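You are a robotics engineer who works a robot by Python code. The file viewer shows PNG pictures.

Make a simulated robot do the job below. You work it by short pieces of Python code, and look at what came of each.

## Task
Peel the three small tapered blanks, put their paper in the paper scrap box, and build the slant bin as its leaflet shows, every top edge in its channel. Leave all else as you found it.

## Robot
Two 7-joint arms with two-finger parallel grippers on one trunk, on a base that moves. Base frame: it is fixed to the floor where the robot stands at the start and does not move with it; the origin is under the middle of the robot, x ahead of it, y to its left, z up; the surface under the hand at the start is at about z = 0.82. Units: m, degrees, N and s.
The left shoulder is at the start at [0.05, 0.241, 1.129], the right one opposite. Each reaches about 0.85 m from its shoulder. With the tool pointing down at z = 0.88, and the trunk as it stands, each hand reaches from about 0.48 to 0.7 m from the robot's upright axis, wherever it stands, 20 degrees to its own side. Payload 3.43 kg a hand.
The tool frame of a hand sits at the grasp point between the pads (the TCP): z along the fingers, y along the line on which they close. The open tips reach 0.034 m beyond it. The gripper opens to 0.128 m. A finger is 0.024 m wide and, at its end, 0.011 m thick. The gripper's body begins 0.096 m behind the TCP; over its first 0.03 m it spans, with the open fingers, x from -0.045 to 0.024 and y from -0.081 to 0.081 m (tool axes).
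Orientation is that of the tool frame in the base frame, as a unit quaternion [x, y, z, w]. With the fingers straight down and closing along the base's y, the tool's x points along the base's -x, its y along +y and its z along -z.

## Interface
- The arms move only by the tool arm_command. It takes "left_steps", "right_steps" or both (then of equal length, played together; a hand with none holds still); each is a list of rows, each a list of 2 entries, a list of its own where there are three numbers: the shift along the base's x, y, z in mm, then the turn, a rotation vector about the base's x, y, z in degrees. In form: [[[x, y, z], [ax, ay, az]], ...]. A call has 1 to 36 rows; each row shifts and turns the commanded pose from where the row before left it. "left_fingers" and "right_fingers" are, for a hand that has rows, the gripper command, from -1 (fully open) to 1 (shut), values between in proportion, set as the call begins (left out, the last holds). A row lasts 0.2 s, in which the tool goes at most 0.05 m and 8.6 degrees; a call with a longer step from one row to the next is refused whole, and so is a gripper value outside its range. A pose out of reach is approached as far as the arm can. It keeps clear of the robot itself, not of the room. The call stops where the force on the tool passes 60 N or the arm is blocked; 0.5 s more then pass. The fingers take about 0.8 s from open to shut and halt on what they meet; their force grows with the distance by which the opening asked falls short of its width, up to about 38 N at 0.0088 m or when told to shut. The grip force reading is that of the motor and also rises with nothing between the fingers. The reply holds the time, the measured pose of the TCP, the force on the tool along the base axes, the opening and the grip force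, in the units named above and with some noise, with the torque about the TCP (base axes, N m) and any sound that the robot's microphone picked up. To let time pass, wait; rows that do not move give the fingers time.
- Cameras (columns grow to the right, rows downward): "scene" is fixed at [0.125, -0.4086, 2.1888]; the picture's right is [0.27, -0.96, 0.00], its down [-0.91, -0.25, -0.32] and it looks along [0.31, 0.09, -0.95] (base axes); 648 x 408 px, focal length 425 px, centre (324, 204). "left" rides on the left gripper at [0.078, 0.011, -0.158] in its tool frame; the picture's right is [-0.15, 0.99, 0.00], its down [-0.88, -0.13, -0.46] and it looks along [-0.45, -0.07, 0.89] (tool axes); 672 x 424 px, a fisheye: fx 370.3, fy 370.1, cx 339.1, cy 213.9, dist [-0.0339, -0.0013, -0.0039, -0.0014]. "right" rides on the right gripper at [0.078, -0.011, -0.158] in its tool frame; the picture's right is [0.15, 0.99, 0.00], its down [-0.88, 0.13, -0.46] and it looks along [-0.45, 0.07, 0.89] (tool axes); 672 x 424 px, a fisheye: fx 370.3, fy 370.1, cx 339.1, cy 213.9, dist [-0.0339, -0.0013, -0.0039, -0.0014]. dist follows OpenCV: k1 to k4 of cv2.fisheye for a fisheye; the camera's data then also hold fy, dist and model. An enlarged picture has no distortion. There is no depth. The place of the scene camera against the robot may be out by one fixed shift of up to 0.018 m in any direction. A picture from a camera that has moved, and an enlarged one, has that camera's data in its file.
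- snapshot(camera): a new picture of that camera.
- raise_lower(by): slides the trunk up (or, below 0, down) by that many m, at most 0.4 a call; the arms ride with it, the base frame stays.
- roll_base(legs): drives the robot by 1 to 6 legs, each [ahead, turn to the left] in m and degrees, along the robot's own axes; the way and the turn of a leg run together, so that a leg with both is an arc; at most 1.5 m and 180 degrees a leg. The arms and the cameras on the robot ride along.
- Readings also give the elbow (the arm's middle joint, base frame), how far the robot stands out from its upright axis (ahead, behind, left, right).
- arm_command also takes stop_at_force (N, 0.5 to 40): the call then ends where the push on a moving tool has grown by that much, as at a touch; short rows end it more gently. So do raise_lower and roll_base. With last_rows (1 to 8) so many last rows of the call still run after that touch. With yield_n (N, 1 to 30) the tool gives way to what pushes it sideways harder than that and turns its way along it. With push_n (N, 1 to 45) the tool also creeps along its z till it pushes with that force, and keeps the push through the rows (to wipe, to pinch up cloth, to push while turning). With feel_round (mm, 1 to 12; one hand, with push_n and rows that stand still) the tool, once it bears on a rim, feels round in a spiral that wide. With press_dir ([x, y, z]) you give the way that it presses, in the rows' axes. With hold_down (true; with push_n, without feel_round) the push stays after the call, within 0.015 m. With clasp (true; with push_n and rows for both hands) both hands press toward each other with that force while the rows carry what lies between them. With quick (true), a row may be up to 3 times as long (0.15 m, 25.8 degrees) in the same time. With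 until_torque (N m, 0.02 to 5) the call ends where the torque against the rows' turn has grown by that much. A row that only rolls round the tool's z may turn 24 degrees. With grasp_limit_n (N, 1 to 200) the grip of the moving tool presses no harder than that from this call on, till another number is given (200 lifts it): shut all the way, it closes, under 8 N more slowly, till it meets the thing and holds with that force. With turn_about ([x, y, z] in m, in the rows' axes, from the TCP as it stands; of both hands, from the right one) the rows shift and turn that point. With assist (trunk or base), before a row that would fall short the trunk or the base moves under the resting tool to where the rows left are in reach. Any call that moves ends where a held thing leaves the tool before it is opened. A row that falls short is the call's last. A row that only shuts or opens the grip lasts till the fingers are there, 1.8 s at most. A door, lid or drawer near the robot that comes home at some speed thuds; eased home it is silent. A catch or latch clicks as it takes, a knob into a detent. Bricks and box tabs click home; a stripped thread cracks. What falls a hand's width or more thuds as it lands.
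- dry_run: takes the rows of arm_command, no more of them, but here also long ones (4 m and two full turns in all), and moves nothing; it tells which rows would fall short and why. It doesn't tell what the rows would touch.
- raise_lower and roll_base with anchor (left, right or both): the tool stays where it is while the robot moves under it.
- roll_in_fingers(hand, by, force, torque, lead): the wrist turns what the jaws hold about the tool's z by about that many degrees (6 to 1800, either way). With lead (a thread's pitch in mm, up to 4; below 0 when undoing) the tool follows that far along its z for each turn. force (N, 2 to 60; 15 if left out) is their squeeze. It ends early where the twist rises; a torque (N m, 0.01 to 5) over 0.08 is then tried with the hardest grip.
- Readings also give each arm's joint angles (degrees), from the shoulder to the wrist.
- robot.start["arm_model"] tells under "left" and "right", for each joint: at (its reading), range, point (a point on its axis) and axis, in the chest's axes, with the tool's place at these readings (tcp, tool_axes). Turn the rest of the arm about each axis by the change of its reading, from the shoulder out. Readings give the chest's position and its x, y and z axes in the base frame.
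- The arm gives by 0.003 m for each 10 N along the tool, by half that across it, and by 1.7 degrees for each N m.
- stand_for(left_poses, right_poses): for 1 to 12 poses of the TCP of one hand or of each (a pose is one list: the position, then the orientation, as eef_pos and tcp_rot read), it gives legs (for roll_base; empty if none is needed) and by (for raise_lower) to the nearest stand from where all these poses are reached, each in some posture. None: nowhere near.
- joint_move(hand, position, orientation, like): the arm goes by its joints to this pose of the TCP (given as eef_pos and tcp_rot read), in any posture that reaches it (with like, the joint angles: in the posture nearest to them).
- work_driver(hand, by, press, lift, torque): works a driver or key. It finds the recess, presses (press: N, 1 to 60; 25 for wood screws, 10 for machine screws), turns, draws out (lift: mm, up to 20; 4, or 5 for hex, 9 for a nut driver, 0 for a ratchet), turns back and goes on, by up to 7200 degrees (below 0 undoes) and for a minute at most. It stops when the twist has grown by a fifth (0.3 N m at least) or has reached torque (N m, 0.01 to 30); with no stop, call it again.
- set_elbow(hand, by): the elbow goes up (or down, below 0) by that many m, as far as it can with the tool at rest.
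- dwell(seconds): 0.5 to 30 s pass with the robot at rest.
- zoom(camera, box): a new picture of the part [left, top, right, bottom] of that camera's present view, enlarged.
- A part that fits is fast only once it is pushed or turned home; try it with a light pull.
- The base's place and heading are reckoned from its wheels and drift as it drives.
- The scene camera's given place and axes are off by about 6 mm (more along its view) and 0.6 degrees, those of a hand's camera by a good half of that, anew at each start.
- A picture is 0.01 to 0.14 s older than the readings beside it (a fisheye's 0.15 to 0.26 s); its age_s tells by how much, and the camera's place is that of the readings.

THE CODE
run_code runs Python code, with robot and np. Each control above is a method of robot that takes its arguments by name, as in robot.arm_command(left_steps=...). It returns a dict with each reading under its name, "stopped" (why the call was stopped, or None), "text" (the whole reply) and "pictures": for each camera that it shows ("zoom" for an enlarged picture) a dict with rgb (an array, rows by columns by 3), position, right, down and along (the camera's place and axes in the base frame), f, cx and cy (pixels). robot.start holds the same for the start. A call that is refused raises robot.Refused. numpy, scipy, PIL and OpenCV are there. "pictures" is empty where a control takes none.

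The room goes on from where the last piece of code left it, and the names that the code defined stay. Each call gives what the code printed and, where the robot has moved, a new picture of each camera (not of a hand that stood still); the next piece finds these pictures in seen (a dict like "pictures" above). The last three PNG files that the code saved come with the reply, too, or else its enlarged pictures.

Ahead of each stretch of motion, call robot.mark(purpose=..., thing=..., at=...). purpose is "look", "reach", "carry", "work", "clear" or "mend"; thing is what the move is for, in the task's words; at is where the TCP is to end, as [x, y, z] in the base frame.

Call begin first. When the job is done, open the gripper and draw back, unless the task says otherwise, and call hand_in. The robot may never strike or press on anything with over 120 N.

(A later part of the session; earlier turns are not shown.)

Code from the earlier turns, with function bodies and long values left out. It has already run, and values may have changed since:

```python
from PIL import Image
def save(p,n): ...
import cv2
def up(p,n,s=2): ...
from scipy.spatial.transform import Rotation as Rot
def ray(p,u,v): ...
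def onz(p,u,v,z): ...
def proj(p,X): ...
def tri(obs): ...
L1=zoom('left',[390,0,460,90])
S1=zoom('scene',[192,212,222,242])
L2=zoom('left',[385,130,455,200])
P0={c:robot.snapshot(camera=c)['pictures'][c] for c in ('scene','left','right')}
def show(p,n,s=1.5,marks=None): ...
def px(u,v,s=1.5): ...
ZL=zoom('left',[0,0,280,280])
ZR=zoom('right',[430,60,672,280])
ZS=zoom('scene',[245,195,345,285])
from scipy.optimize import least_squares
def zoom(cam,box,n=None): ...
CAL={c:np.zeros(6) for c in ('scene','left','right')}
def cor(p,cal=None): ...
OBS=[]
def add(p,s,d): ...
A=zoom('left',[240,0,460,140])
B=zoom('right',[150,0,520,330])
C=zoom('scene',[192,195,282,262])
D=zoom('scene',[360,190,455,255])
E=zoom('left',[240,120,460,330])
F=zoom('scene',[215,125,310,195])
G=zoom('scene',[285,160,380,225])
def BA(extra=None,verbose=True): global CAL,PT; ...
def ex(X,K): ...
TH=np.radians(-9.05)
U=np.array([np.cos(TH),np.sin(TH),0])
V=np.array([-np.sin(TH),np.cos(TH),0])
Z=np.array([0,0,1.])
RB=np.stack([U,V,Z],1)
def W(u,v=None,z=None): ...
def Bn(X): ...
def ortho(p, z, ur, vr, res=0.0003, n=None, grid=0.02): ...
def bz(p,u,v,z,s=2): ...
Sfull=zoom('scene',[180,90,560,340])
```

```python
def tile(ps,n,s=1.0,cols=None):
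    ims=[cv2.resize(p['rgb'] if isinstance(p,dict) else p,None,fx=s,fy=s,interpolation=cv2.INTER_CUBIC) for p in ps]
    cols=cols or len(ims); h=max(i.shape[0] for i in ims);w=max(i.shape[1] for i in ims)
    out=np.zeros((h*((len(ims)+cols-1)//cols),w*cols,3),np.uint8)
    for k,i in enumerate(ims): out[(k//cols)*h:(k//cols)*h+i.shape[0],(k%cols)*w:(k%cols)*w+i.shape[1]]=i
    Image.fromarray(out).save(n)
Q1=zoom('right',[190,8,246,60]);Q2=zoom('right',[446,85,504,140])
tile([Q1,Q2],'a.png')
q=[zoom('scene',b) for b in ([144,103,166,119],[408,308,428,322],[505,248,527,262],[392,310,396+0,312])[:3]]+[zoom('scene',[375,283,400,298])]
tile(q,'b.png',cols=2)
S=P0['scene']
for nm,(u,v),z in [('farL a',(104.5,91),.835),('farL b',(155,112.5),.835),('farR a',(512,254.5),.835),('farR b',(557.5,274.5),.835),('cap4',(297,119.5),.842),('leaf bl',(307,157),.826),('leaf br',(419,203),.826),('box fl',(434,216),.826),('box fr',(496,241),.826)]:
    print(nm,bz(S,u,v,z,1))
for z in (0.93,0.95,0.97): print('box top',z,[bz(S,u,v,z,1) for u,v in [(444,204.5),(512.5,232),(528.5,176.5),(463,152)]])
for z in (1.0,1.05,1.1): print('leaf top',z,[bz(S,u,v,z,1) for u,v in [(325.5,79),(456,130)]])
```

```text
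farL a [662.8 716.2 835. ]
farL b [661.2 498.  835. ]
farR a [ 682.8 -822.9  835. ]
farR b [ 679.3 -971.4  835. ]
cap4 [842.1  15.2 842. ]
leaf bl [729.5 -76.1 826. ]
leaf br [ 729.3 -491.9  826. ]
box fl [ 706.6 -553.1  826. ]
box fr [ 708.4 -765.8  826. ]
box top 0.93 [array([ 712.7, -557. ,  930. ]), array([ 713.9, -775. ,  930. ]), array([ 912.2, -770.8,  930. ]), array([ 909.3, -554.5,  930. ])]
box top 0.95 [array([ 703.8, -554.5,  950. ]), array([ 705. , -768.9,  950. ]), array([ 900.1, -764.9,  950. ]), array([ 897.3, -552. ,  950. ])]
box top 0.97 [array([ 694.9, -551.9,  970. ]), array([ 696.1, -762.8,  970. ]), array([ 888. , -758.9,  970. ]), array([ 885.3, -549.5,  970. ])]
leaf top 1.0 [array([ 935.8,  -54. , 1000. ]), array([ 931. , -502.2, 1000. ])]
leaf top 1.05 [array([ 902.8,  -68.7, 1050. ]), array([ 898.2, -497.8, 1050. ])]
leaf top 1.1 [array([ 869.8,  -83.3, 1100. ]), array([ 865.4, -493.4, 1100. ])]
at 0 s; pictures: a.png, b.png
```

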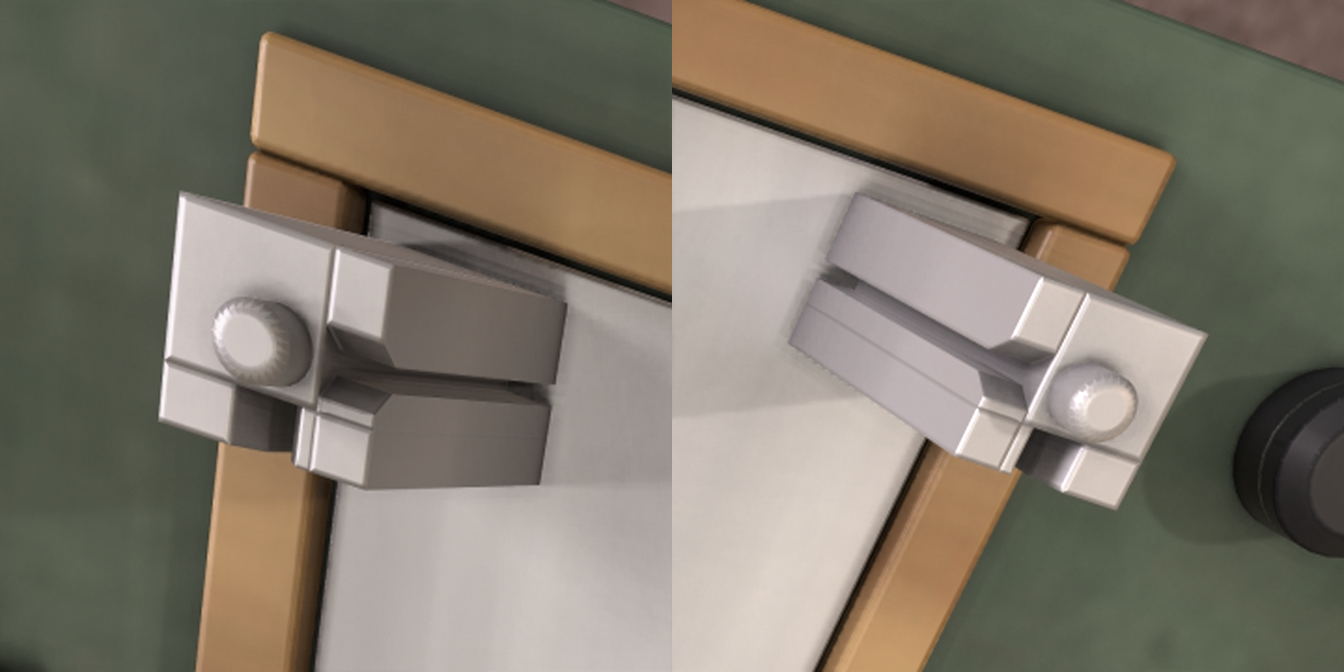

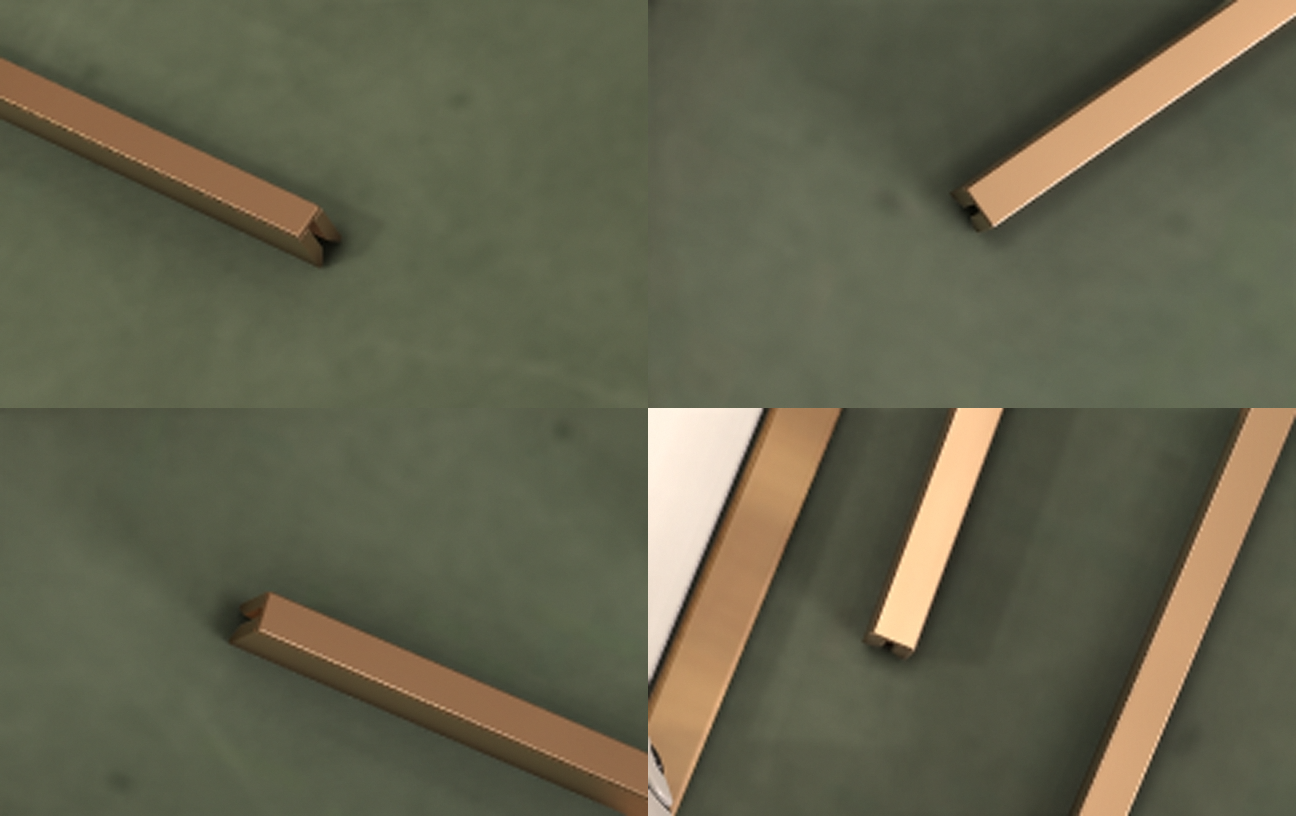

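```python
for z in (0.900,):
    print('FR top',[bz(Q1,*a,z,1) for a in [(181,192),(392,265),(363,488),(160,419),(334,248),(329,323),(383,338),(374,413),(322,398),(315,406),(232,441),(237,383),(296,466)]])
    print('FL top',[bz(Q2,a[0]-672,a[1],z,1) for a in [(1208,333),(1044,277),(956,453),(1114,509),(1013,337),(982,397),(1015,472),(1062,489)]])
print('FR bottom',[bz(Q1,*a,0.830,1) for a in [(567,303),(555,383),(551,404),(540,484)]])
print('FL bottom',[bz(Q2,a[0]-672,a[1],0.830,1) for a in [(859,193),(828,263),(819,280),(789,343)]])
AM=robot.start['arm_model']
def fk(h,q,full=False):
    m=AM[h];R=np.eye(3);t=np.zeros(3);pts=[];axs=[]
    for i in range(7):
        a=np.array(m['axis'][i]);a=a/np.linalg.norm(a);p=np.array(m['point'][i])
        pts.append(R@p+t);axs.append(R@a)
        Ri=Rot.from_rotvec(a*np.radians(q[i]-m['at'][i])).as_matrix()
        t=t+R@(p-Ri@p);R=R@Ri
    P=R@np.array(m['tcp'])+t;Rt=R@np.array(m['tool_axes']).T
    return (P,Rt,np.array(pts),np.array(axs)) if full else (P,Rt)
for h in AM:
    P,Rt,pts,axs=fk(h,AM[h]['at'],True);print(h,np.linalg.norm(pts[3]-pts[1]),np.linalg.norm(pts[5]-pts[3]),np.linalg.norm(P-pts[5]))
    q=list(AM[h]['at']);q[3]=2;pts=fk(h,q,True)[2];print(np.linalg.norm(pts[5]-pts[1]))
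    q[3]=144;pts=fk(h,q,True)[2];print(np.linalg.norm(pts[5]-pts[1]))
tile([zoom('right',[400,0,672,130]),zoom('scene',[20,200,300,408])],'a.png')
```

```text
FR top [array([ 337.3, -447.4,  900. ]), array([ 337.3, -425.9,  900. ]), array([ 359. , -425.9,  900. ]), array([ 358.8, -447.3,  900. ]), array([ 337.6, -431.8,  900. ]), array([ 344.5, -431.4,  900. ]), array([ 344.2, -425.8,  900. ]), array([ 351.5, -425.8,  900. ]), array([ 351.7, -431.2,  900. ]), array([ 352.7, -431.8,  900. ]), array([ 358.6, -439.8,  900. ]), array([ 353. , -439.9,  900. ]), array([ 359., -433.,  900.])]
FL top [array([ 337.3, -176.7,  900. ]), array([ 337.4, -198.4,  900. ]), array([ 358.9, -198.7,  900. ]), array([ 359.2, -177.1,  900. ]), array([ 344.6, -198.6,  900. ]), array([ 351.9, -198.8,  900. ]), array([ 358.8, -190.8,  900. ]), array([ 358.9, -184.3,  900. ])]
FR bottom [array([ 336.8, -425.4,  830. ]), array([ 346.3, -425.3,  830. ]), array([ 348.8, -425.4,  830. ]), array([ 358.5, -425.2,  830. ])]
FL bottom [array([ 337., -198.,  830.]), array([ 346.9, -198. ,  830. ]), array([ 349.4, -198.2,  830. ]), array([ 358.8, -198.4,  830. ])]
left 0.3105925143978844 0.3007499459684075 0.23600008474574752
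0.6106384665764214
0.22672469334653778
right 0.310616065263856 0.3006633665746461 0.2360000847457475
0.6105749023968
0.2267172556078177
at 0 s; pictures: a.png
```

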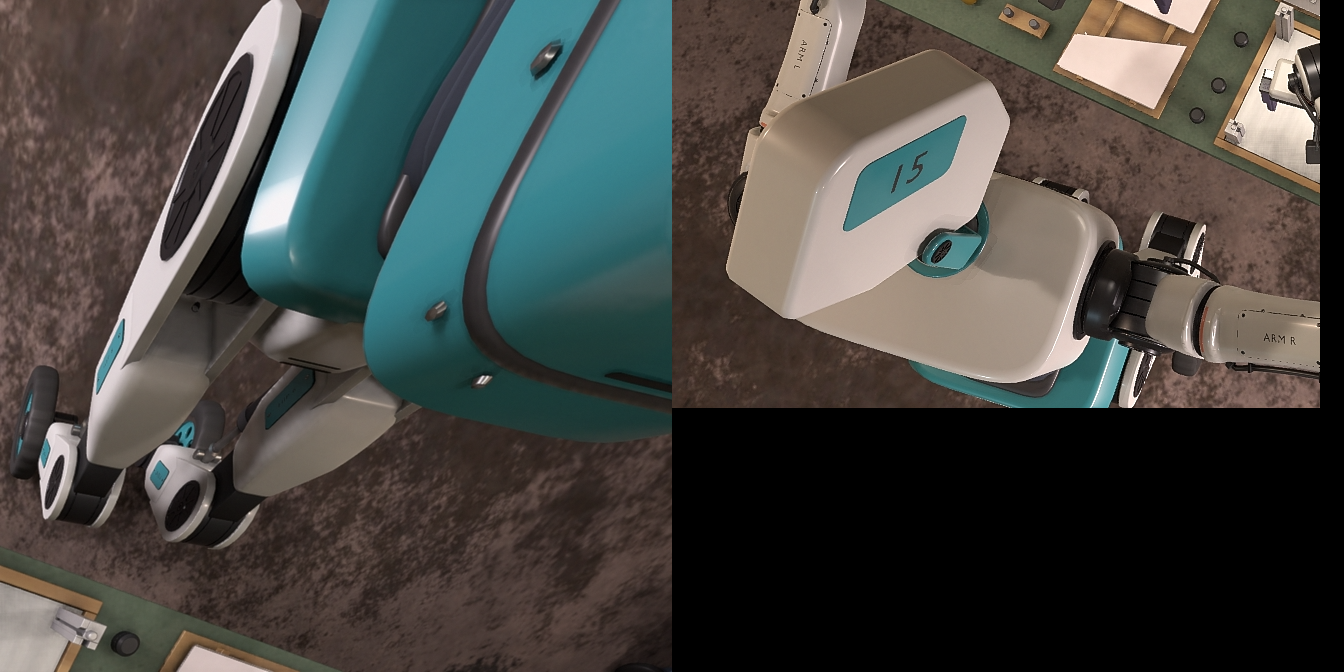

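```python
H1=zoom('left',[440,20,672,330]); H2=zoom('scene',[110,120,240,230]); H3=zoom('right',[590,190,672,380])
tile([H1,H2,H3],'a.png',cols=2)
def ik(h,P,Rt,q0,iters=60):
    q=np.array(q0,float);rg=np.array(AM[h]['range']);mid=rg.mean(1);half=(rg[:,1]-rg[:,0])/2
    for it in range(iters):
        p,R,pts,axs=fk(h,q,True)
        e=np.r_[P-p,0.3*Rot.from_matrix(Rt@R.T).as_rotvec()]
        J=np.r_[np.cross(axs,p-pts).T,0.3*axs.T]
        Ji=J.T@np.linalg.inv(J@J.T+1e-4*np.eye(6))
        g=-((q-mid)/half)**5*0.15
        dq=Ji@e+(np.eye(7)-Ji@J)@g*(it<iters-10)
        m=np.abs(dq).max(); dq*=min(1,0.35/m)
        q=np.clip(q+np.degrees(dq),rg[:,0],rg[:,1])
        if np.linalg.norm(e)<2e-4 and m<2e-3: break
    return q,np.linalg.norm(e),np.minimum(q-rg[:,0],rg[:,1]-q).min()
def ori(z,x=None,y=None):
    z=np.array(z,float);z/=np.linalg.norm(z)
    if x is not None:
        x=np.array(x,float);x-=z*(x@z);x/=np.linalg.norm(x);y=np.cross(z,x)
    else:
        y=np.array(y,float);y-=z*(y@z);y/=np.linalg.norm(y);x=np.cross(y,z)
    return np.stack([x,y,z],1)
sd=lambda a:np.sin(np.radians(a));cd=lambda a:np.cos(np.radians(a))
def Rz(a): return Rot.from_euler('z',a,degrees=True).as_matrix()
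def Rx(a): return Rot.from_euler('x',a,degrees=True).as_matrix()
def Ry(a): return Rot.from_euler('y',a,degrees=True).as_matrix()
def ikb(h,tip,R,stand,q0=None):
    # tip (m) and R in bench axes; stand=(u,v,heading,chest z)
    Rs=Rz(stand[2]);P=np.array(tip)-0.034*R[:,2]
    return ik(h,Rs.T@(P-[stand[0],stand[1],stand[3]]),Rs.T@R,AM[h]['at'] if q0 is None else q0)
RLp=ori([0,-cd(50),-sd(50)],x=[-1,0,0]); RRh=ori([0,sd(40),-cd(40)],x=[0,1,0])
keys=[('left','pinch1',[.341,.129,.842],RLp),('left','pinch3',[.625,.129,.842],RLp),('left','peel3',[.64,.06,1.0],RLp),
('right','hold1',[.374,.03,.84],RRh),('right','hold3',[.658,.03,.84],RRh),
('right','box',[.80,-.66,1.03],ori([.7,-.25,-.65],x=[0,1,0])),
('right','pickback',[.646,-.225,.834],ori([0,0,-1],x=[0,1,0])),('right','pickfront',[.644,-.485,.834],ori([0,0,-1],x=[0,1,0])),
('left','insback hi',[.535,-.275,1.06],ori([0,-sd(30),-cd(30)],x=[0,-1,0])),('left','insback hi b',[.535,-.275,1.06],ori([0,-sd(30),-cd(30)],x=[0,1,0])),
('left','insfront',[.348,-.275,.865],ori([0,-sd(20),-cd(20)],x=[0,1,0])),('left','insfront b',[.348,-.275,.865],ori([0,-sd(20),-cd(20)],x=[0,-1,0])),
('left','pickb3',[.655,.04,.834],ori([0,0,-1],x=[0,1,0])),('left','pickb1',[.372,.04,.834],ori([0,0,-1],x=[0,1,0])),
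('right','insR',[.45,-.437,.89],ori([sd(18),0,-cd(18)],x=[-1,0,0])),('right','insR b',[.45,-.437,.89],ori([sd(18),0,-cd(18)],x=[1,0,0])),('right','insL',[.45,-.188,1.03],ori([sd(18),0,-cd(18)],x=[-1,0,0])),
('right','capFR',[.348,-.437,.90],ori([0,0,-1],x=[0,1,0])),('left','cap4',[.842,.015,.83],ori([sd(35),0,-cd(35)],x=[1,0,0])),('left','cap4 b',[.842,.015,.83],ori([sd(35),0,-cd(35)],x=[-1,0,0]))]
for st in [(0.07,-0.15,0,1.128),(0.07,-0.17,5,1.128)]:
    print(st)
    for h,n,t,R in keys:
        q,e,m=ikb(h,t,R,st);print('  ',h,n,q.round(0),round(e*1000,1),round(m))
```

```text
(0.07, -0.15, 0, 1.128)
   left pinch1 [  82.  103. -100.  125.  -58.   63. -172.] 2.5 0
   left pinch3 [  63.   47.  -53.   58.  -74.   90. -172.] 12.1 0
   left peel3 [  88.   44.  -70.   61.  -62.   92. -158.] 0.1 14
   right hold1 [ -66.  147.   62.  124.   56.  -24. -134.] 238.3 0
   right hold3 [-66. 147.  57.  73. -26.  33. -62.] 359.8 0
   right box [-51. 137.  31.  66. -83.  35. -61.] 0.1 10
   right pickback [-66. 147.  60.  72. -66.  69. -40.] 216.4 0
   right pickfront [-66. 147.  37.  66. -53.  65. -74.] 10.3 0
   left insback hi [108.  10. -84.  77. -64.  74. -21.] 0.0 33
   left insback hi b [  91.    4.  -58.   77.  -88.   92. -172.] 128.6 0
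   left insfront [  96.    6.  -96.  116.  -95.   64. -158.] 0.1 14
   left insfront b [ 97.   6. -97. 116. -94.  62.  22.] 0.0 28
   left pickb3 [  89.   26.  -93.   64.  -90.   87. -172.] 312.5 0
   left pickb1 [  99.   54. -105.  138.  -92.   81. -172.] 78.9 0
   right insR [ -24.  119.   20.  139.  -95.   58. -114.] 0.0 5
   right insR b [-23. 121.  18. 139. -94.  56.  66.] 0.1 5
   right insL [-49. 147.  82. 117. -71.  81. -88.] 78.2 0
   right capFR [-13. 120.  15. 142. -71.  68. -34.] 0.1 2
   left cap4 [  94.   13. -122.   48.  -89.   40. -172.] 755.6 0
   left cap4 b [  86.   15.  -99.   46. -109.   51. -139.] 0.0 33
(0.07, -0.17, 5, 1.128)
   left pinch1 [  72.   95.  -89.  119.  -55.   65. -172.] 14.7 0
   left pinch3 [  67.   36.  -52.   45.  -80.   95. -172.] 44.2 0
   left peel3 [  90.   35.  -71.   50.  -63.   96. -164.] 0.1 8
   right hold1 [ -66.  147.   62.  124.   53.  -27. -128.] 232.2 0
   right hold3 [-66. 147.  56.  72. -26.  31. -59.] 331.8 0
   right box [-43. 131.  24.  75. -91.  36. -53.] 0.0 16
   right pickback [-66. 147.  58.  73. -65.  69. -37.] 180.3 0
   right pickfront [-61. 142.  32.  75. -54.  62. -69.] 0.1 5
   left insback hi [108.   6. -84.  73. -62.  75. -26.] 0.1 29
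   left insback hi b [  91.    0.  -58.   73.  -88.   93. -172.] 151.7 0
   left insfront [  95.    5.  -96.  116.  -93.   64. -163.] 0.1 9
   left insfront b [ 97.   5. -97. 116. -92.  62.  17.] 0.0 28
   left pickb3 [  89.   19.  -92.   56.  -90.   87. -172.] 344.7 0
   left pickb1 [  99.   52. -105.  134.  -92.   80. -172.] 112.2 0
   right insR [ -17.  114.   15.  144.  -97.   63. -109.] 0.1 0
   right insR b [ -12.  141.   -0.  144.  -91.   35. -172.] 597.4 0
   right insL [-48. 147.  81. 118. -70.  82. -83.] 70.2 0
   right capFR [ -5. 116.   9. 144. -72.  70. -28.] 22.4 0
   left cap4 [  84.    5.  -96.   33. -105.   50.   30.] 0.0 28
   left cap4 b [  84.    5.  -96.   33. -104.   50. -150.] 0.1 22
at 0 s; pictures: a.png
```

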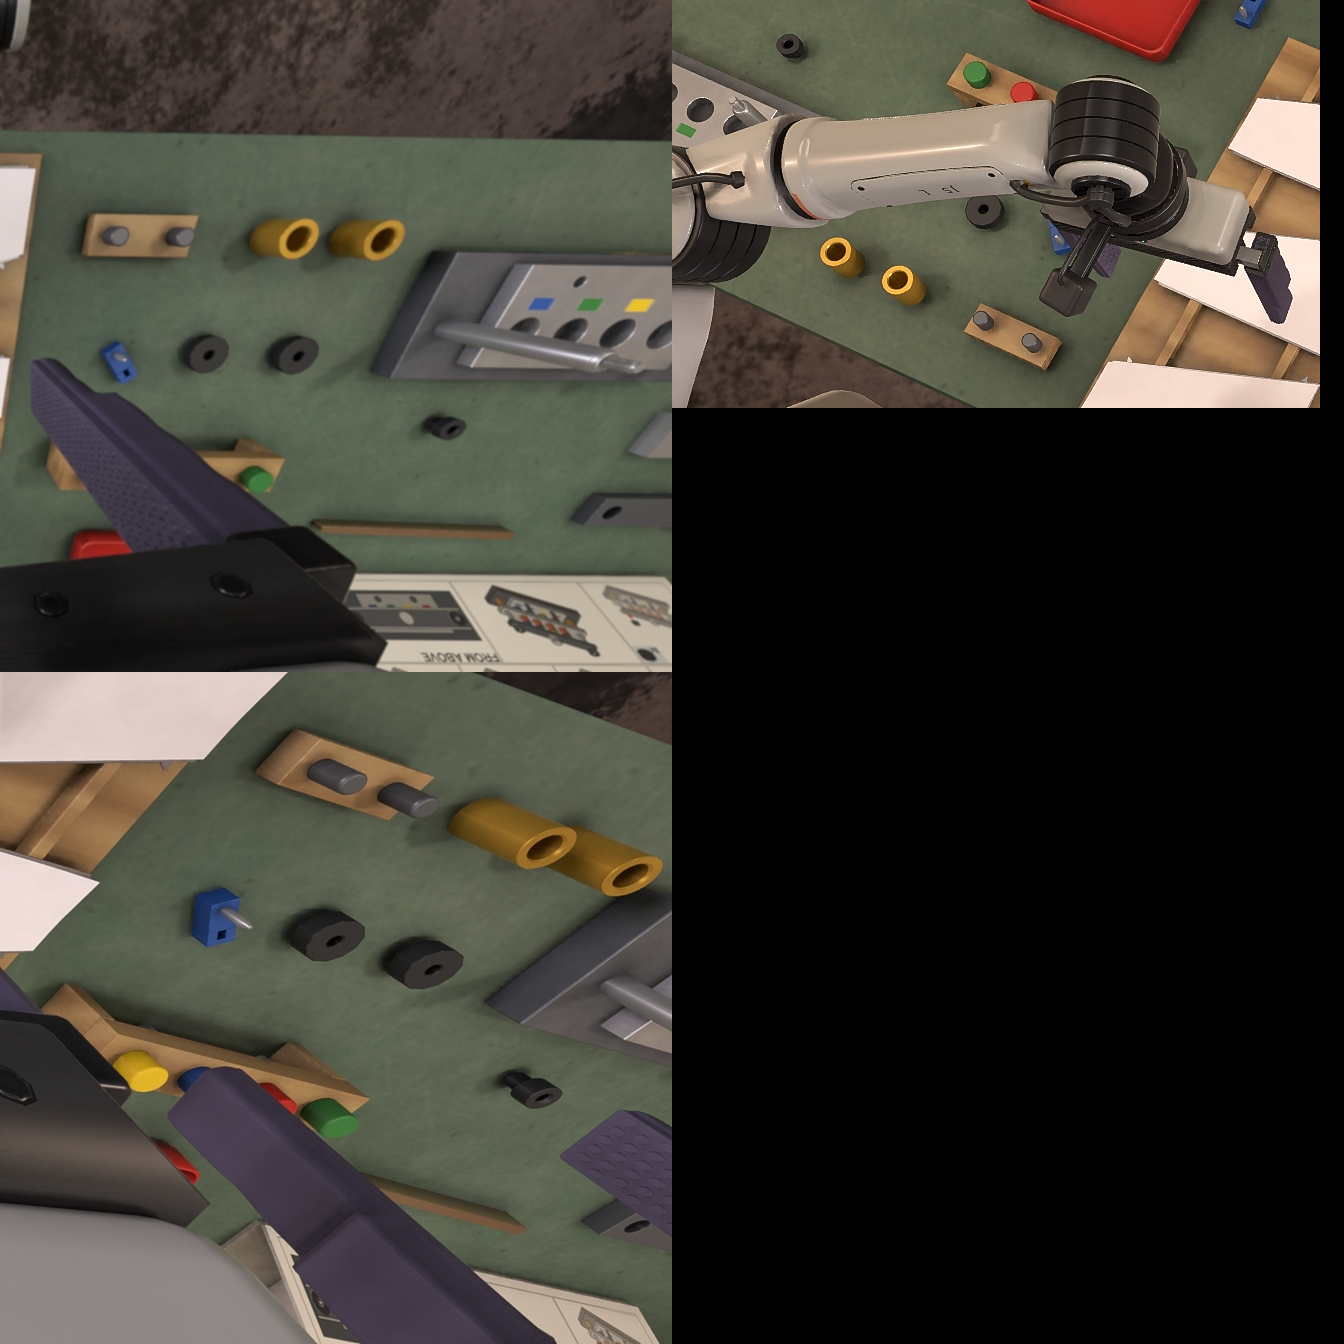

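```python
Z0={}
for h in AM:
    P,Rt,pts,axs=fk(h,np.zeros(7),True);print(h,P,Rt.round(2).tolist(),'\n',pts.round(4).tolist(),'\n',axs.round(3).tolist());Z0[h]=(P,Rt,pts,axs)
for nm,a,b in [('green',(257,478),(337,1120-672)),('peg1',(115,236),(352,780-672)),('peg2',(182,237),(424,802-672)),('bush1',(299,238),(547,847-672)),('bush2',(384,238),(632,875-672)),('pin',(124,359),(249,925-672)),('blockTL',(285,459),(369,1100-672))]:
    X,e=tri([(cor(H1),*a),(cor(H3),*b)]);print(nm,(Bn(X)*1000).round(),e)
print('yellow',bz(H3,146,1071-672,.89,1),'block',bz(H3,66,985-672,.826,1),bz(H3,111,1018-672,.88,1))
tile([np.zeros((8,8,3),np.uint8)],'a.png')
```

```text
left [ 0.05    0.2411 -0.846 ] [[-1.0, -0.0, 0.0], [-0.0, 1.0, -0.0], [-0.0, -0.0, -1.0]] 
 [[0.05, 0.1767, 0.0], [0.05, 0.2411, 0.0], [0.05, 0.2411, -0.093], [0.0699, 0.2411, -0.31], [0.0499, 0.2411, -0.406], [0.0499, 0.2411, -0.61], [0.05, 0.2411, -0.665]] 
 [[0.0, -1.0, 0.0], [1.0, 0.0, 0.0], [-0.0, 0.0, 1.0], [0.0, -1.0, -0.0], [-0.0, -0.0, 1.0], [0.0, -1.0, 0.0], [-0.0, 0.0, 1.0]]
right [ 0.0498 -0.2412 -0.846 ] [[-1.0, -0.0, -0.0], [-0.0, 1.0, 0.0], [0.0, 0.0, -1.0]] 
 [[0.05, -0.1768, 0.0], [0.05, -0.2412, 0.0], [0.0499, -0.2413, -0.0929], [0.0699, -0.2412, -0.31], [0.0499, -0.2412, -0.406], [0.0499, -0.2412, -0.61], [0.0498, -0.2412, -0.665]] 
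 [[0.0, -1.0, 0.0], [-1.0, 0.0, 0.0], [-0.0, -0.0, -1.0], [0.0, -1.0, 0.0], [0.0, -0.0, -1.0], [0.0, -1.0, -0.0], [-0.0, 0.0, -1.0]]
green [568. 359. 884.] [0.5, 0.5]
peg1 [372. 194. 861.] [0.7, 0.7]
peg2 [371. 245. 859.] [1.0, 1.0]
bush1 [372. 331. 862.] [0.3, 0.3]
bush2 [371. 394. 863.] [0.7, 0.7]
pin [468. 227. 855.] [0.0, 0.0]
blockTL [554. 388. 872.] [0.8, 0.8]
yellow [562.1 198.  890. ] block [556.9 194.8 826. ] [538.4 162.5 880. ]
at 0 s; pictures: a.png
```

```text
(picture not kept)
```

```python
def _rx(a):
    c,s=np.cos(a),np.sin(a);return np.array([[1,0,0],[0,c,-s],[0,s,c]])
def _ry(a):
    c,s=np.cos(a),np.sin(a);return np.array([[c,0,s],[0,1,0],[-s,0,c]])
def _rz(a):
    c,s=np.cos(a),np.sin(a);return np.array([[c,-s,0],[s,c,0],[0,0,1]])
RG=np.array(AM['left']['range']);T0=np.diag([-1.,1,-1]);MIR=np.diag([1.,-1,1])
q4s=np.radians(np.linspace(0,150,601));a_=np.array([.02,0,-.31]);b_=np.array([-.02,0,-.30])
d4s=np.array([np.linalg.norm(a_+_ry(-q)@b_) for q in q4s]);_k=np.argmax(d4s)
def ikall(h,P,Rt,nphi=72):
    # chest frame; returns rows of q(7), elbow(3), margin
    if h=='right': P=MIR@P;Rt=MIR@Rt@MIR
    S=np.array([.05,.2411,0]);w=P-0.236*Rt[:,2]-S;d=np.linalg.norm(w)
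    if d>0.609 or d<0.228: return np.zeros((0,11))
    q4=np.interp(-d,-d4s[_k:],q4s[_k:]);w0=a_+_ry(-q4)@b_
    ax=np.cross(w0,w);R0=Rot.from_rotvec(ax/np.linalg.norm(ax)*np.arccos(np.clip(w0@w/d/np.linalg.norm(w0),-1,1)))
    Rs=Rot.from_rotvec(np.outer(np.linspace(0,2*np.pi,nphi,endpoint=False),w/d))*R0
    M=Rs.as_matrix()
    b=np.arcsin(np.clip(-M[:,1,2],-1,1));a=np.arctan2(M[:,0,2],M[:,2,2]);c=np.arctan2(M[:,1,0],M[:,1,1])
    N=np.einsum('ij,nkj,kl->nil',_ry(q4),M,Rt@T0)
    e=np.arccos(np.clip(N[:,2,2],-1,1));f=np.arctan2(N[:,1,2],N[:,0,2]);g=np.arctan2(N[:,2,1],-N[:,2,0])
    el=S+M@a_
    if h=='right': el=el@MIR
    out=[]
    for s1 in (0,1):
        for s2 in (0,1):
            q=np.stack([-(a+np.pi*s1),np.pi-b if s1 else b,c+np.pi*s1,np.full(nphi,q4),f+np.pi*s2,e if s2 else -e,g+np.pi*s2],1)
            q=(np.degrees(q)+180)%360-180
            m=np.minimum(q-RG[:,0],RG[:,1]-q).min(1)
            out.append(np.c_[q,el,m][m>=0])
    return np.concatenate(out)
for h in AM:
    s=ikall(h,*fk(h,AM[h]['at']),360);print(AM[h]['at'],s[np.argmin(np.abs(s[:,:7]-AM[h]['at']).sum(1))].round(2))
def ikb(h,tip,R,stand,q0=None,elz=-0.17):
    Rs=Rz(stand[2]);P=np.array(tip)-0.034*R[:,2]
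    s=ikall(h,Rs.T@(P-[stand[0],stand[1],stand[3]]),Rs.T@R)
    s=s[(s[:,1]<95)&(s[:,9]>elz)&(s[:,5]>-20)]
    if len(s)==0: return None
    return s[np.argmax(s[:,10])] if q0 is None else s[np.argmin(np.abs(s[:,:7]-q0[:7]).max(1)-0.5*np.minimum(s[:,10],20))]
for st in [(0.07,-0.15,0,1.128),(0.06,-0.15,5,1.128)]:
    print(st)
    for h,n,t,R in keys:
        s=ikb(h,t,R,st);print('  ',h,n,None if s is None else (s[:7].round(0),s[7:10].round(2),round(s[10])))
```

```text
[110.07, 1.79, -82.77, 72.8, -72.73, 103.0, -105.73] [ 109.8     1.77  -82.38   72.82  -73.08  103.27 -105.64    0.34    0.23    0.11   11.73]
[-8.89, 114.41, 24.8, 115.62, -61.92, 92.1, -146.52] [  -9.19  114.15   25.26  115.6   -62.09   92.37 -146.4     0.09   -0.52    0.13   22.63]
(0.07, -0.15, 0, 1.128)
   left pinch1 (array([117.,  -2., 128., 125.,  71.,  83.,  75.]), array([0.33, 0.25, 0.13]), 19)
   left pinch3 (array([ 98.,  -0., 125.,  58.,  87.,  98., 127.]), array([0.36, 0.26, 0.03]), 17)
   left peel3 (array([  82.,   42.,  -57.,   61.,  -70.,   97., -156.]), array([ 0.29,  0.44, -0.02]), 16)
   right hold1 (array([  58.,   12.,  -78.,  114., -121.,   67.,    6.]), array([ 0.31, -0.28, -0.16]), 30)
   right hold3 (array([ 81.,  -9., -89.,  32., -62.,  60., -60.]), array([ 0.35, -0.17, -0.05]), 14)
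   right box (array([ 104.,   54.,  -97.,   66., -112.,   55.,  -65.]), array([ 0.24, -0.48,  0.04]), 50)
   right pickback (array([  95.,   10., -105.,   58.,  -79.,   81.,  -43.]), array([ 0.36, -0.28,  0.02]), 33)
   right pickfront (array([  98.,   41., -110.,   66.,  -78.,   79.,  -67.]), array([ 0.29, -0.43,  0.03]), 36)
   left insback hi (array([111.,  10., -89.,  77., -59.,  71., -23.]), array([0.34, 0.28, 0.11]), 33)
   left insback hi b (array([ 129.,    6., -116.,   77.,  -29.,   58.,  142.]), array([0.3 , 0.26, 0.19]), 29)
   left insfront (array([ 105.,    5., -103.,  116.,  -89.,   55., -158.]), array([0.35, 0.25, 0.07]), 14)
   left insfront b (array([  75.,    6.,  -81.,  116., -106.,   84.,   18.]), array([ 0.35,  0.25, -0.08]), 28)
   left pickb3 (array([  97.,   25., -109.,   64.,  -77.,   79.,  127.]), array([0.34, 0.35, 0.03]), 36)
   left pickb1 (array([  53.,   49.,  -56.,  138., -103.,  110.,  169.]), array([ 0.23,  0.47, -0.12]), 3)
   right insR (array([  33.,   61.,  -20.,  139., -112.,  108., -126.]), array([ 0.15, -0.51, -0.12]), 5)
   right insR b (array([  33.,   61.,  -20.,  139., -112.,  108.,   54.]), array([ 0.15, -0.51, -0.12]), 5)
   right insL (array([129.,  22., -96., 116., -72.,  83., -88.]), array([ 0.28, -0.34,  0.18]), 28)
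   right capFR (array([ 45.,  71., -29., 142., -85., 111., -25.]), array([ 0.14, -0.53, -0.07]), 2)
   left cap4 (array([  83.,   15.,  -91.,   46., -115.,   54.,   39.]), array([ 0.35,  0.3 , -0.04]), 38)
   left cap4 b (array([  90.,   14., -111.,   46.,  -98.,   47., -138.]), array([ 0.36,  0.3 , -0.01]), 34)
(0.06, -0.15, 5, 1.128)
   left pinch1 (array([ -11.,   60.,   14.,  121.,  -77.,   92., -158.]), array([ 0.04,  0.51, -0.15]), 14)
   left pinch3 (array([ 96.,  -1., 129.,  44.,  86.,  96., 136.]), array([0.36, 0.25, 0.02]), 18)
   left peel3 (array([114.,  -8., 133.,  48.,  80., 102., 149.]), array([0.34, 0.21, 0.11]), 13)
   right hold1 (array([  55.,   16.,  -73.,  117., -123.,   69.,    6.]), array([ 0.3 , -0.31, -0.17]), 27)
   right hold3 (array([ 81.,   1., -88.,  41., -65.,  58., -56.]), array([ 0.36, -0.22, -0.05]), 24)
   right box (array([ 104.,   62.,  -96.,   69., -114.,   57.,  -65.]), array([ 0.21, -0.5 ,  0.04]), 50)
   right pickback (array([  97.,   17., -109.,   63.,  -76.,   78.,  -41.]), array([ 0.35, -0.31,  0.03]), 37)
   right pickfront (array([  98.,   49., -109.,   70.,  -80.,   80.,  -66.]), array([ 0.27, -0.46,  0.03]), 35)
   left insback hi (array([111.,   2., -90.,  67., -56.,  73., -29.]), array([0.34, 0.23, 0.11]), 25)
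   left insback hi b (array([117.,   2., -98.,  67., -47.,  68., 147.]), array([0.33, 0.23, 0.14]), 25)
   left insfront (array([  98.,    1.,  -98.,  111.,  -90.,   60., -165.]), array([0.36, 0.23, 0.04]), 7)
   left insfront b (array([ 86.,   2., -89., 111., -98.,  73.,  14.]), array([ 0.36,  0.23, -0.02]), 25)
   left pickb3 (array([  95.,   13., -109.,   50.,  -75.,   80.,  120.]), array([0.36, 0.29, 0.02]), 35)
   left pickb1 (array([ 130.,   31., -139.,  131.,  -77.,   51.,  165.]), array([0.27, 0.39, 0.16]), 7)
   right insR (array([  19.,   65.,   -6.,  141., -110.,  108., -126.]), array([ 0.11, -0.52, -0.12]), 3)
   right insR b (array([  19.,   65.,   -6.,  141., -110.,  108.,   54.]), array([ 0.11, -0.52, -0.12]), 3)
   right insL (array([127.,  27., -95., 119., -73.,  87., -85.]), array([ 0.28, -0.36,  0.17]), 25)
   right capFR None
   left cap4 (array([  76.,   -6.,  -47.,   19., -146.,   56.,   17.]), array([ 0.35,  0.19, -0.06]), 17)
   left cap4 b (array([  85.,   -4., -105.,   19.,  -90.,   47., -157.]), array([ 0.36,  0.2 , -0.03]), 15)
at 0 s; pictures: none, as the robot has not moved
```

```python
Hh=zoom('right',[400,0,672,130]); Hl=zoom('left',[200,0,480,20])
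for a,b in [((690,75),(482,381)),((552,12),(436,310)),((800,545),(90,505)),((975,520),(205,530))]:
    print(tri([(cor(ZL),*px(*a)),(cor(Hh),*b)]))
def simlegs(legs,s):
    u,v,h=s;out=[]
    for d,t in legs:
        for k in range(20):
            h+=t/40;u+=d/20*cd(h);v+=d/20*sd(h);h+=t/40;out.append((u,v,h))
    return np.array(out)
f=lambda x: simlegs([[x[0],-50],[x[1],0],[0.06,42.95]],(0,0,9.05))[-1,:2]-[0.06,-0.15]
x=least_squares(f,[-.1,.15]).x;print(x)
legs=[[x[0],-50],[x[1],0],[0.06,42.95]];tr=simlegs(legs,(0,0,9.05));print(tr[::6].round(3))
print(max(u+0.17*cd(h)-0.19*sd(h) for u,v,h in tr))
tile([Hl],'a.png')
```

```text
(array([ 0.1365, -0.0796,  0.9369]), [0.2, 0.2])
(array([ 0.1142, -0.1276,  0.9349]), [0.0, 0.0])
(array([ 0.1655, -0.1314,  0.4951]), [9.4, 9.4])
(array([0.1621, 0.1222, 0.4429]), [8.2, 8.2])
[-0.2331  0.2937]
[[ -0.012  -0.002   6.55 ]
 [ -0.081  -0.     -8.45 ]
 [ -0.148   0.019 -23.45 ]
 [ -0.208   0.055 -38.45 ]
 [ -0.162   0.014 -40.95 ]
 [ -0.095  -0.044 -40.95 ]
 [ -0.029  -0.102 -40.95 ]
 [  0.012  -0.136 -34.508]
 [  0.028  -0.144 -21.623]
 [  0.045  -0.149  -8.738]]
0.25965758049163457
at 0 s; pictures: a.png
```

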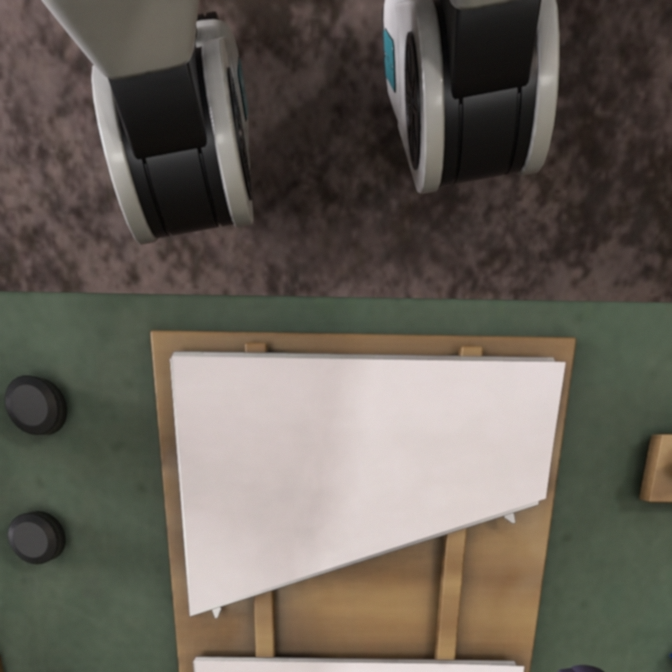

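```python
f=lambda x: simlegs([[x[0],-62],[x[1],0],[0.06,54.95]],(0,0,9.05))[-1,:2]-[0.06,-0.15]
x=least_squares(f,[-.1,.15]).x;legs=[[round(x[0],3),-62],[round(x[1],3),0],[0.06,54.95]];print(legs)
robot.mark(purpose='reach',thing='small tapered blanks',at=[0.46,-0.25,1.07])
r=robot.roll_base(legs=legs);print(r['text'])
```

```text
[[np.float64(-0.141), -62], [np.float64(0.22), 0], [0.06, 54.95]]
clock: 7.1
left_eef_pos: [0.4654, -0.2582, 1.074]
left_tcp_rot: [0.056, 0.998, 0.0, -0.001]
left_contact_force: [0.0, 0.4, -0.4]
left_wrist_torque: [0.02, 0.02, 0.02]
left_finger_gap: 0.128
left_gripper_force: 0.2
left_joint angles: [110.1, 1.8, -82.7, 72.9, -72.7, 103.0, -105.7]
left_elbow: [0.4006, 0.0256, 1.2388]
right_eef_pos: [0.3396, -0.5709, 1.0447]
right_tcp_rot: [0.058, 0.998, -0.001, 0.0]
right_contact_force: [-0.5, 0.1, 0.8]
right_wrist_torque: [0.01, -0.02, 0.01]
right_finger_gap: 0.128
right_gripper_force: 0.0
right_joint angles: [-8.9, 114.4, 24.7, 115.6, -62.0, 92.1, -146.6]
right_elbow: [0.0633, -0.692, 1.2605]
trunk travel left (down, up): [-0.3, 0.101]
robot x, y, heading: [0.0371, -0.168, -6.2]
stands out: [0.483, 0.28, 0.296, 0.593]
chest position: [0.0366, -0.1644, 1.1284]
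chest axes: [[0.9936, -0.1133, 0.0], [0.1133, 0.9936, -0.0001], [0.0, 0.0001, 1.0]]
at 7 s; pictures: scene, right, left
```

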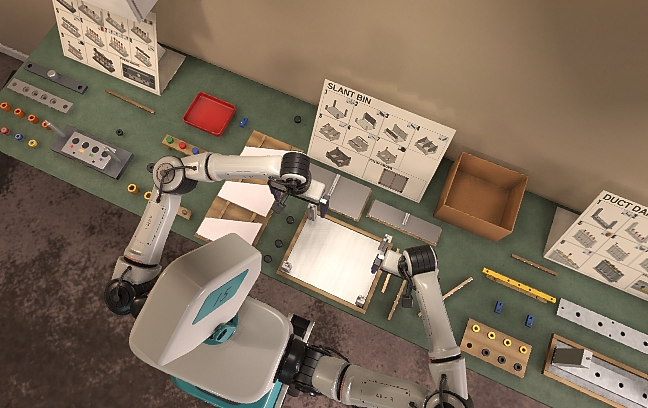

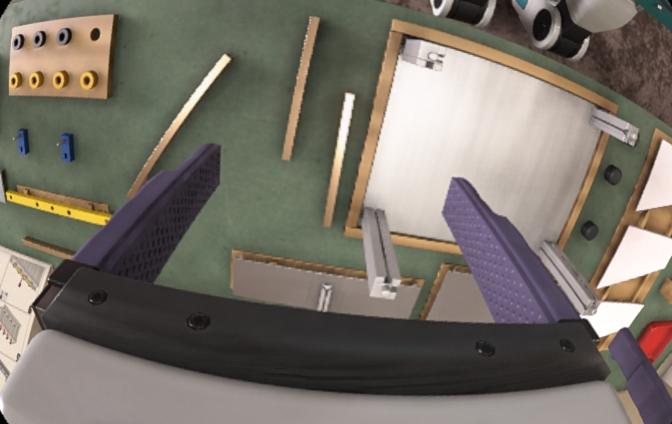

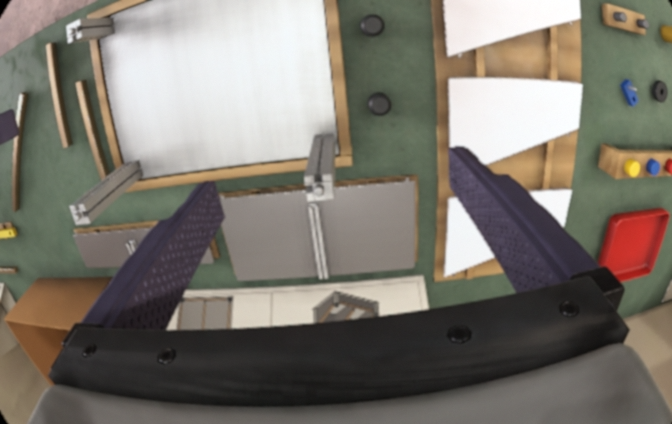

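```python
EP=1; DR={0:np.zeros(3),1:np.zeros(3)}; ST=r
def TB(ep=None,DRx=None):
    d=(DRx or DR)[EP if ep is None else ep]; R=_rz(d[2])@RB.T
    c=np.array([.45,-.3,0]); return R, np.array([d[0],d[1],0])+c-_rz(d[2])@c   # bench = R@reported + t
def toB(X,ep=None): R,t=TB(ep); return R@np.asarray(X,float)+t
def toW(X): R,t=TB(); return R.T@(np.asarray(X,float)-t)
def tag(p,cam):
    p['cam']=cam;p['ep']=0 if cam=='scene' else EP;p['view']=(cam,0 if cam=='scene' else ST['clock']);return p
def zoom(cam,box): return tag(robot.zoom(camera=cam,box=[float(b) for b in box])['pictures']['zoom'],cam)
def snap(cam): return tag(robot.snapshot(camera=cam)['pictures'][cam],cam)
for o in OBS: o[1]['ep']=0;o[1]['view']=(o[1]['cam'],0)
VW={}
def cor(p):
    k=CAL[p['cam']]+VW.get(p.get('view'),0)
    R=np.stack([p['right'],p['down'],p['along']],1);U_,_,Vt=np.linalg.svd(R);R=U_@Vt
    Rb,t=TB(p.get('ep',0));q=dict(p);q['position']=Rb@(p['position']+R@k[:3])+t
    q['right'],q['down'],q['along']=(Rb@R@Rot.from_rotvec(k[3:]).as_matrix()).T
    return q
def bz(p,u,v,z,s=1): return (onz(cor(p),*px(u,v,s),z)*1000).round(1)
_sn={}
def zat(cam,X,hw=0.03):
    key=(cam,ST['clock'])
    if key not in _sn: _sn[key]=snap(cam)
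    p=cor(_sn[key]);X=np.array(X,float);u,v=proj(p,X)[0];h=max(4,hw*p['f']/np.linalg.norm(X-p['position']))
    Hh_,Ww=p['rgb'].shape[:2]
    return zoom(cam,[max(0,u-h),max(0,v-h),min(Ww,u+h),min(Hh_,v+h)])
def draw(p,marks=(),lines=(),s=1.0,col=(0,255,0)):
    im=cv2.resize(p['rgb'],None,fx=s,fy=s,interpolation=cv2.INTER_AREA if s<1 else cv2.INTER_CUBIC);q=cor(p)
    f=lambda X:tuple(int(round(c*16)) for c in np.clip((proj(q,np.array(X,float))[0]+.5)*s-.5,-2e4,2e4))
    for X in marks: cv2.circle(im,f(X),40,col,1,cv2.LINE_AA,4)
    for L_ in lines:
        for a,b in zip(L_[:-1],L_[1:]): cv2.line(im,f(a),f(b),col,1,cv2.LINE_AA,4)
    return im
studs={'sFL':[.348,-.188,.905],'sFR':[.348,-.4365,.905],'sBL':[.533,-.188,.96],'sBR':[.533,-.4365,.96]}
ZZ={(c,k):zat(c,studs[k],0.03) for c in ('left','right','scene') for k in studs if (c,k)!=('left','sFL')}
tile([draw(ZZ[k]) for k in [('left','sFR'),('left','sBL'),('left','sBR'),('right','sBR')]],'a.png',cols=2)
tile([draw(ZZ[k]) for k in [('right','sFR'),('right','sFL')]],'b.png',cols=2)
tile([draw(ZZ[('scene',k)]) for k in studs],'c.png',cols=2)
print(_sn[('left',ST['clock'])]['position'],ZZ[('left','sBL')]['position'],seen['left']['position'] if 'left' in seen else None)
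```

```text
[ 0.3917 -0.236   1.2334] [ 0.3917 -0.236   1.2334] [ 0.3917 -0.236   1.2334]
at 7 s; pictures: a.png, b.png, c.png
```

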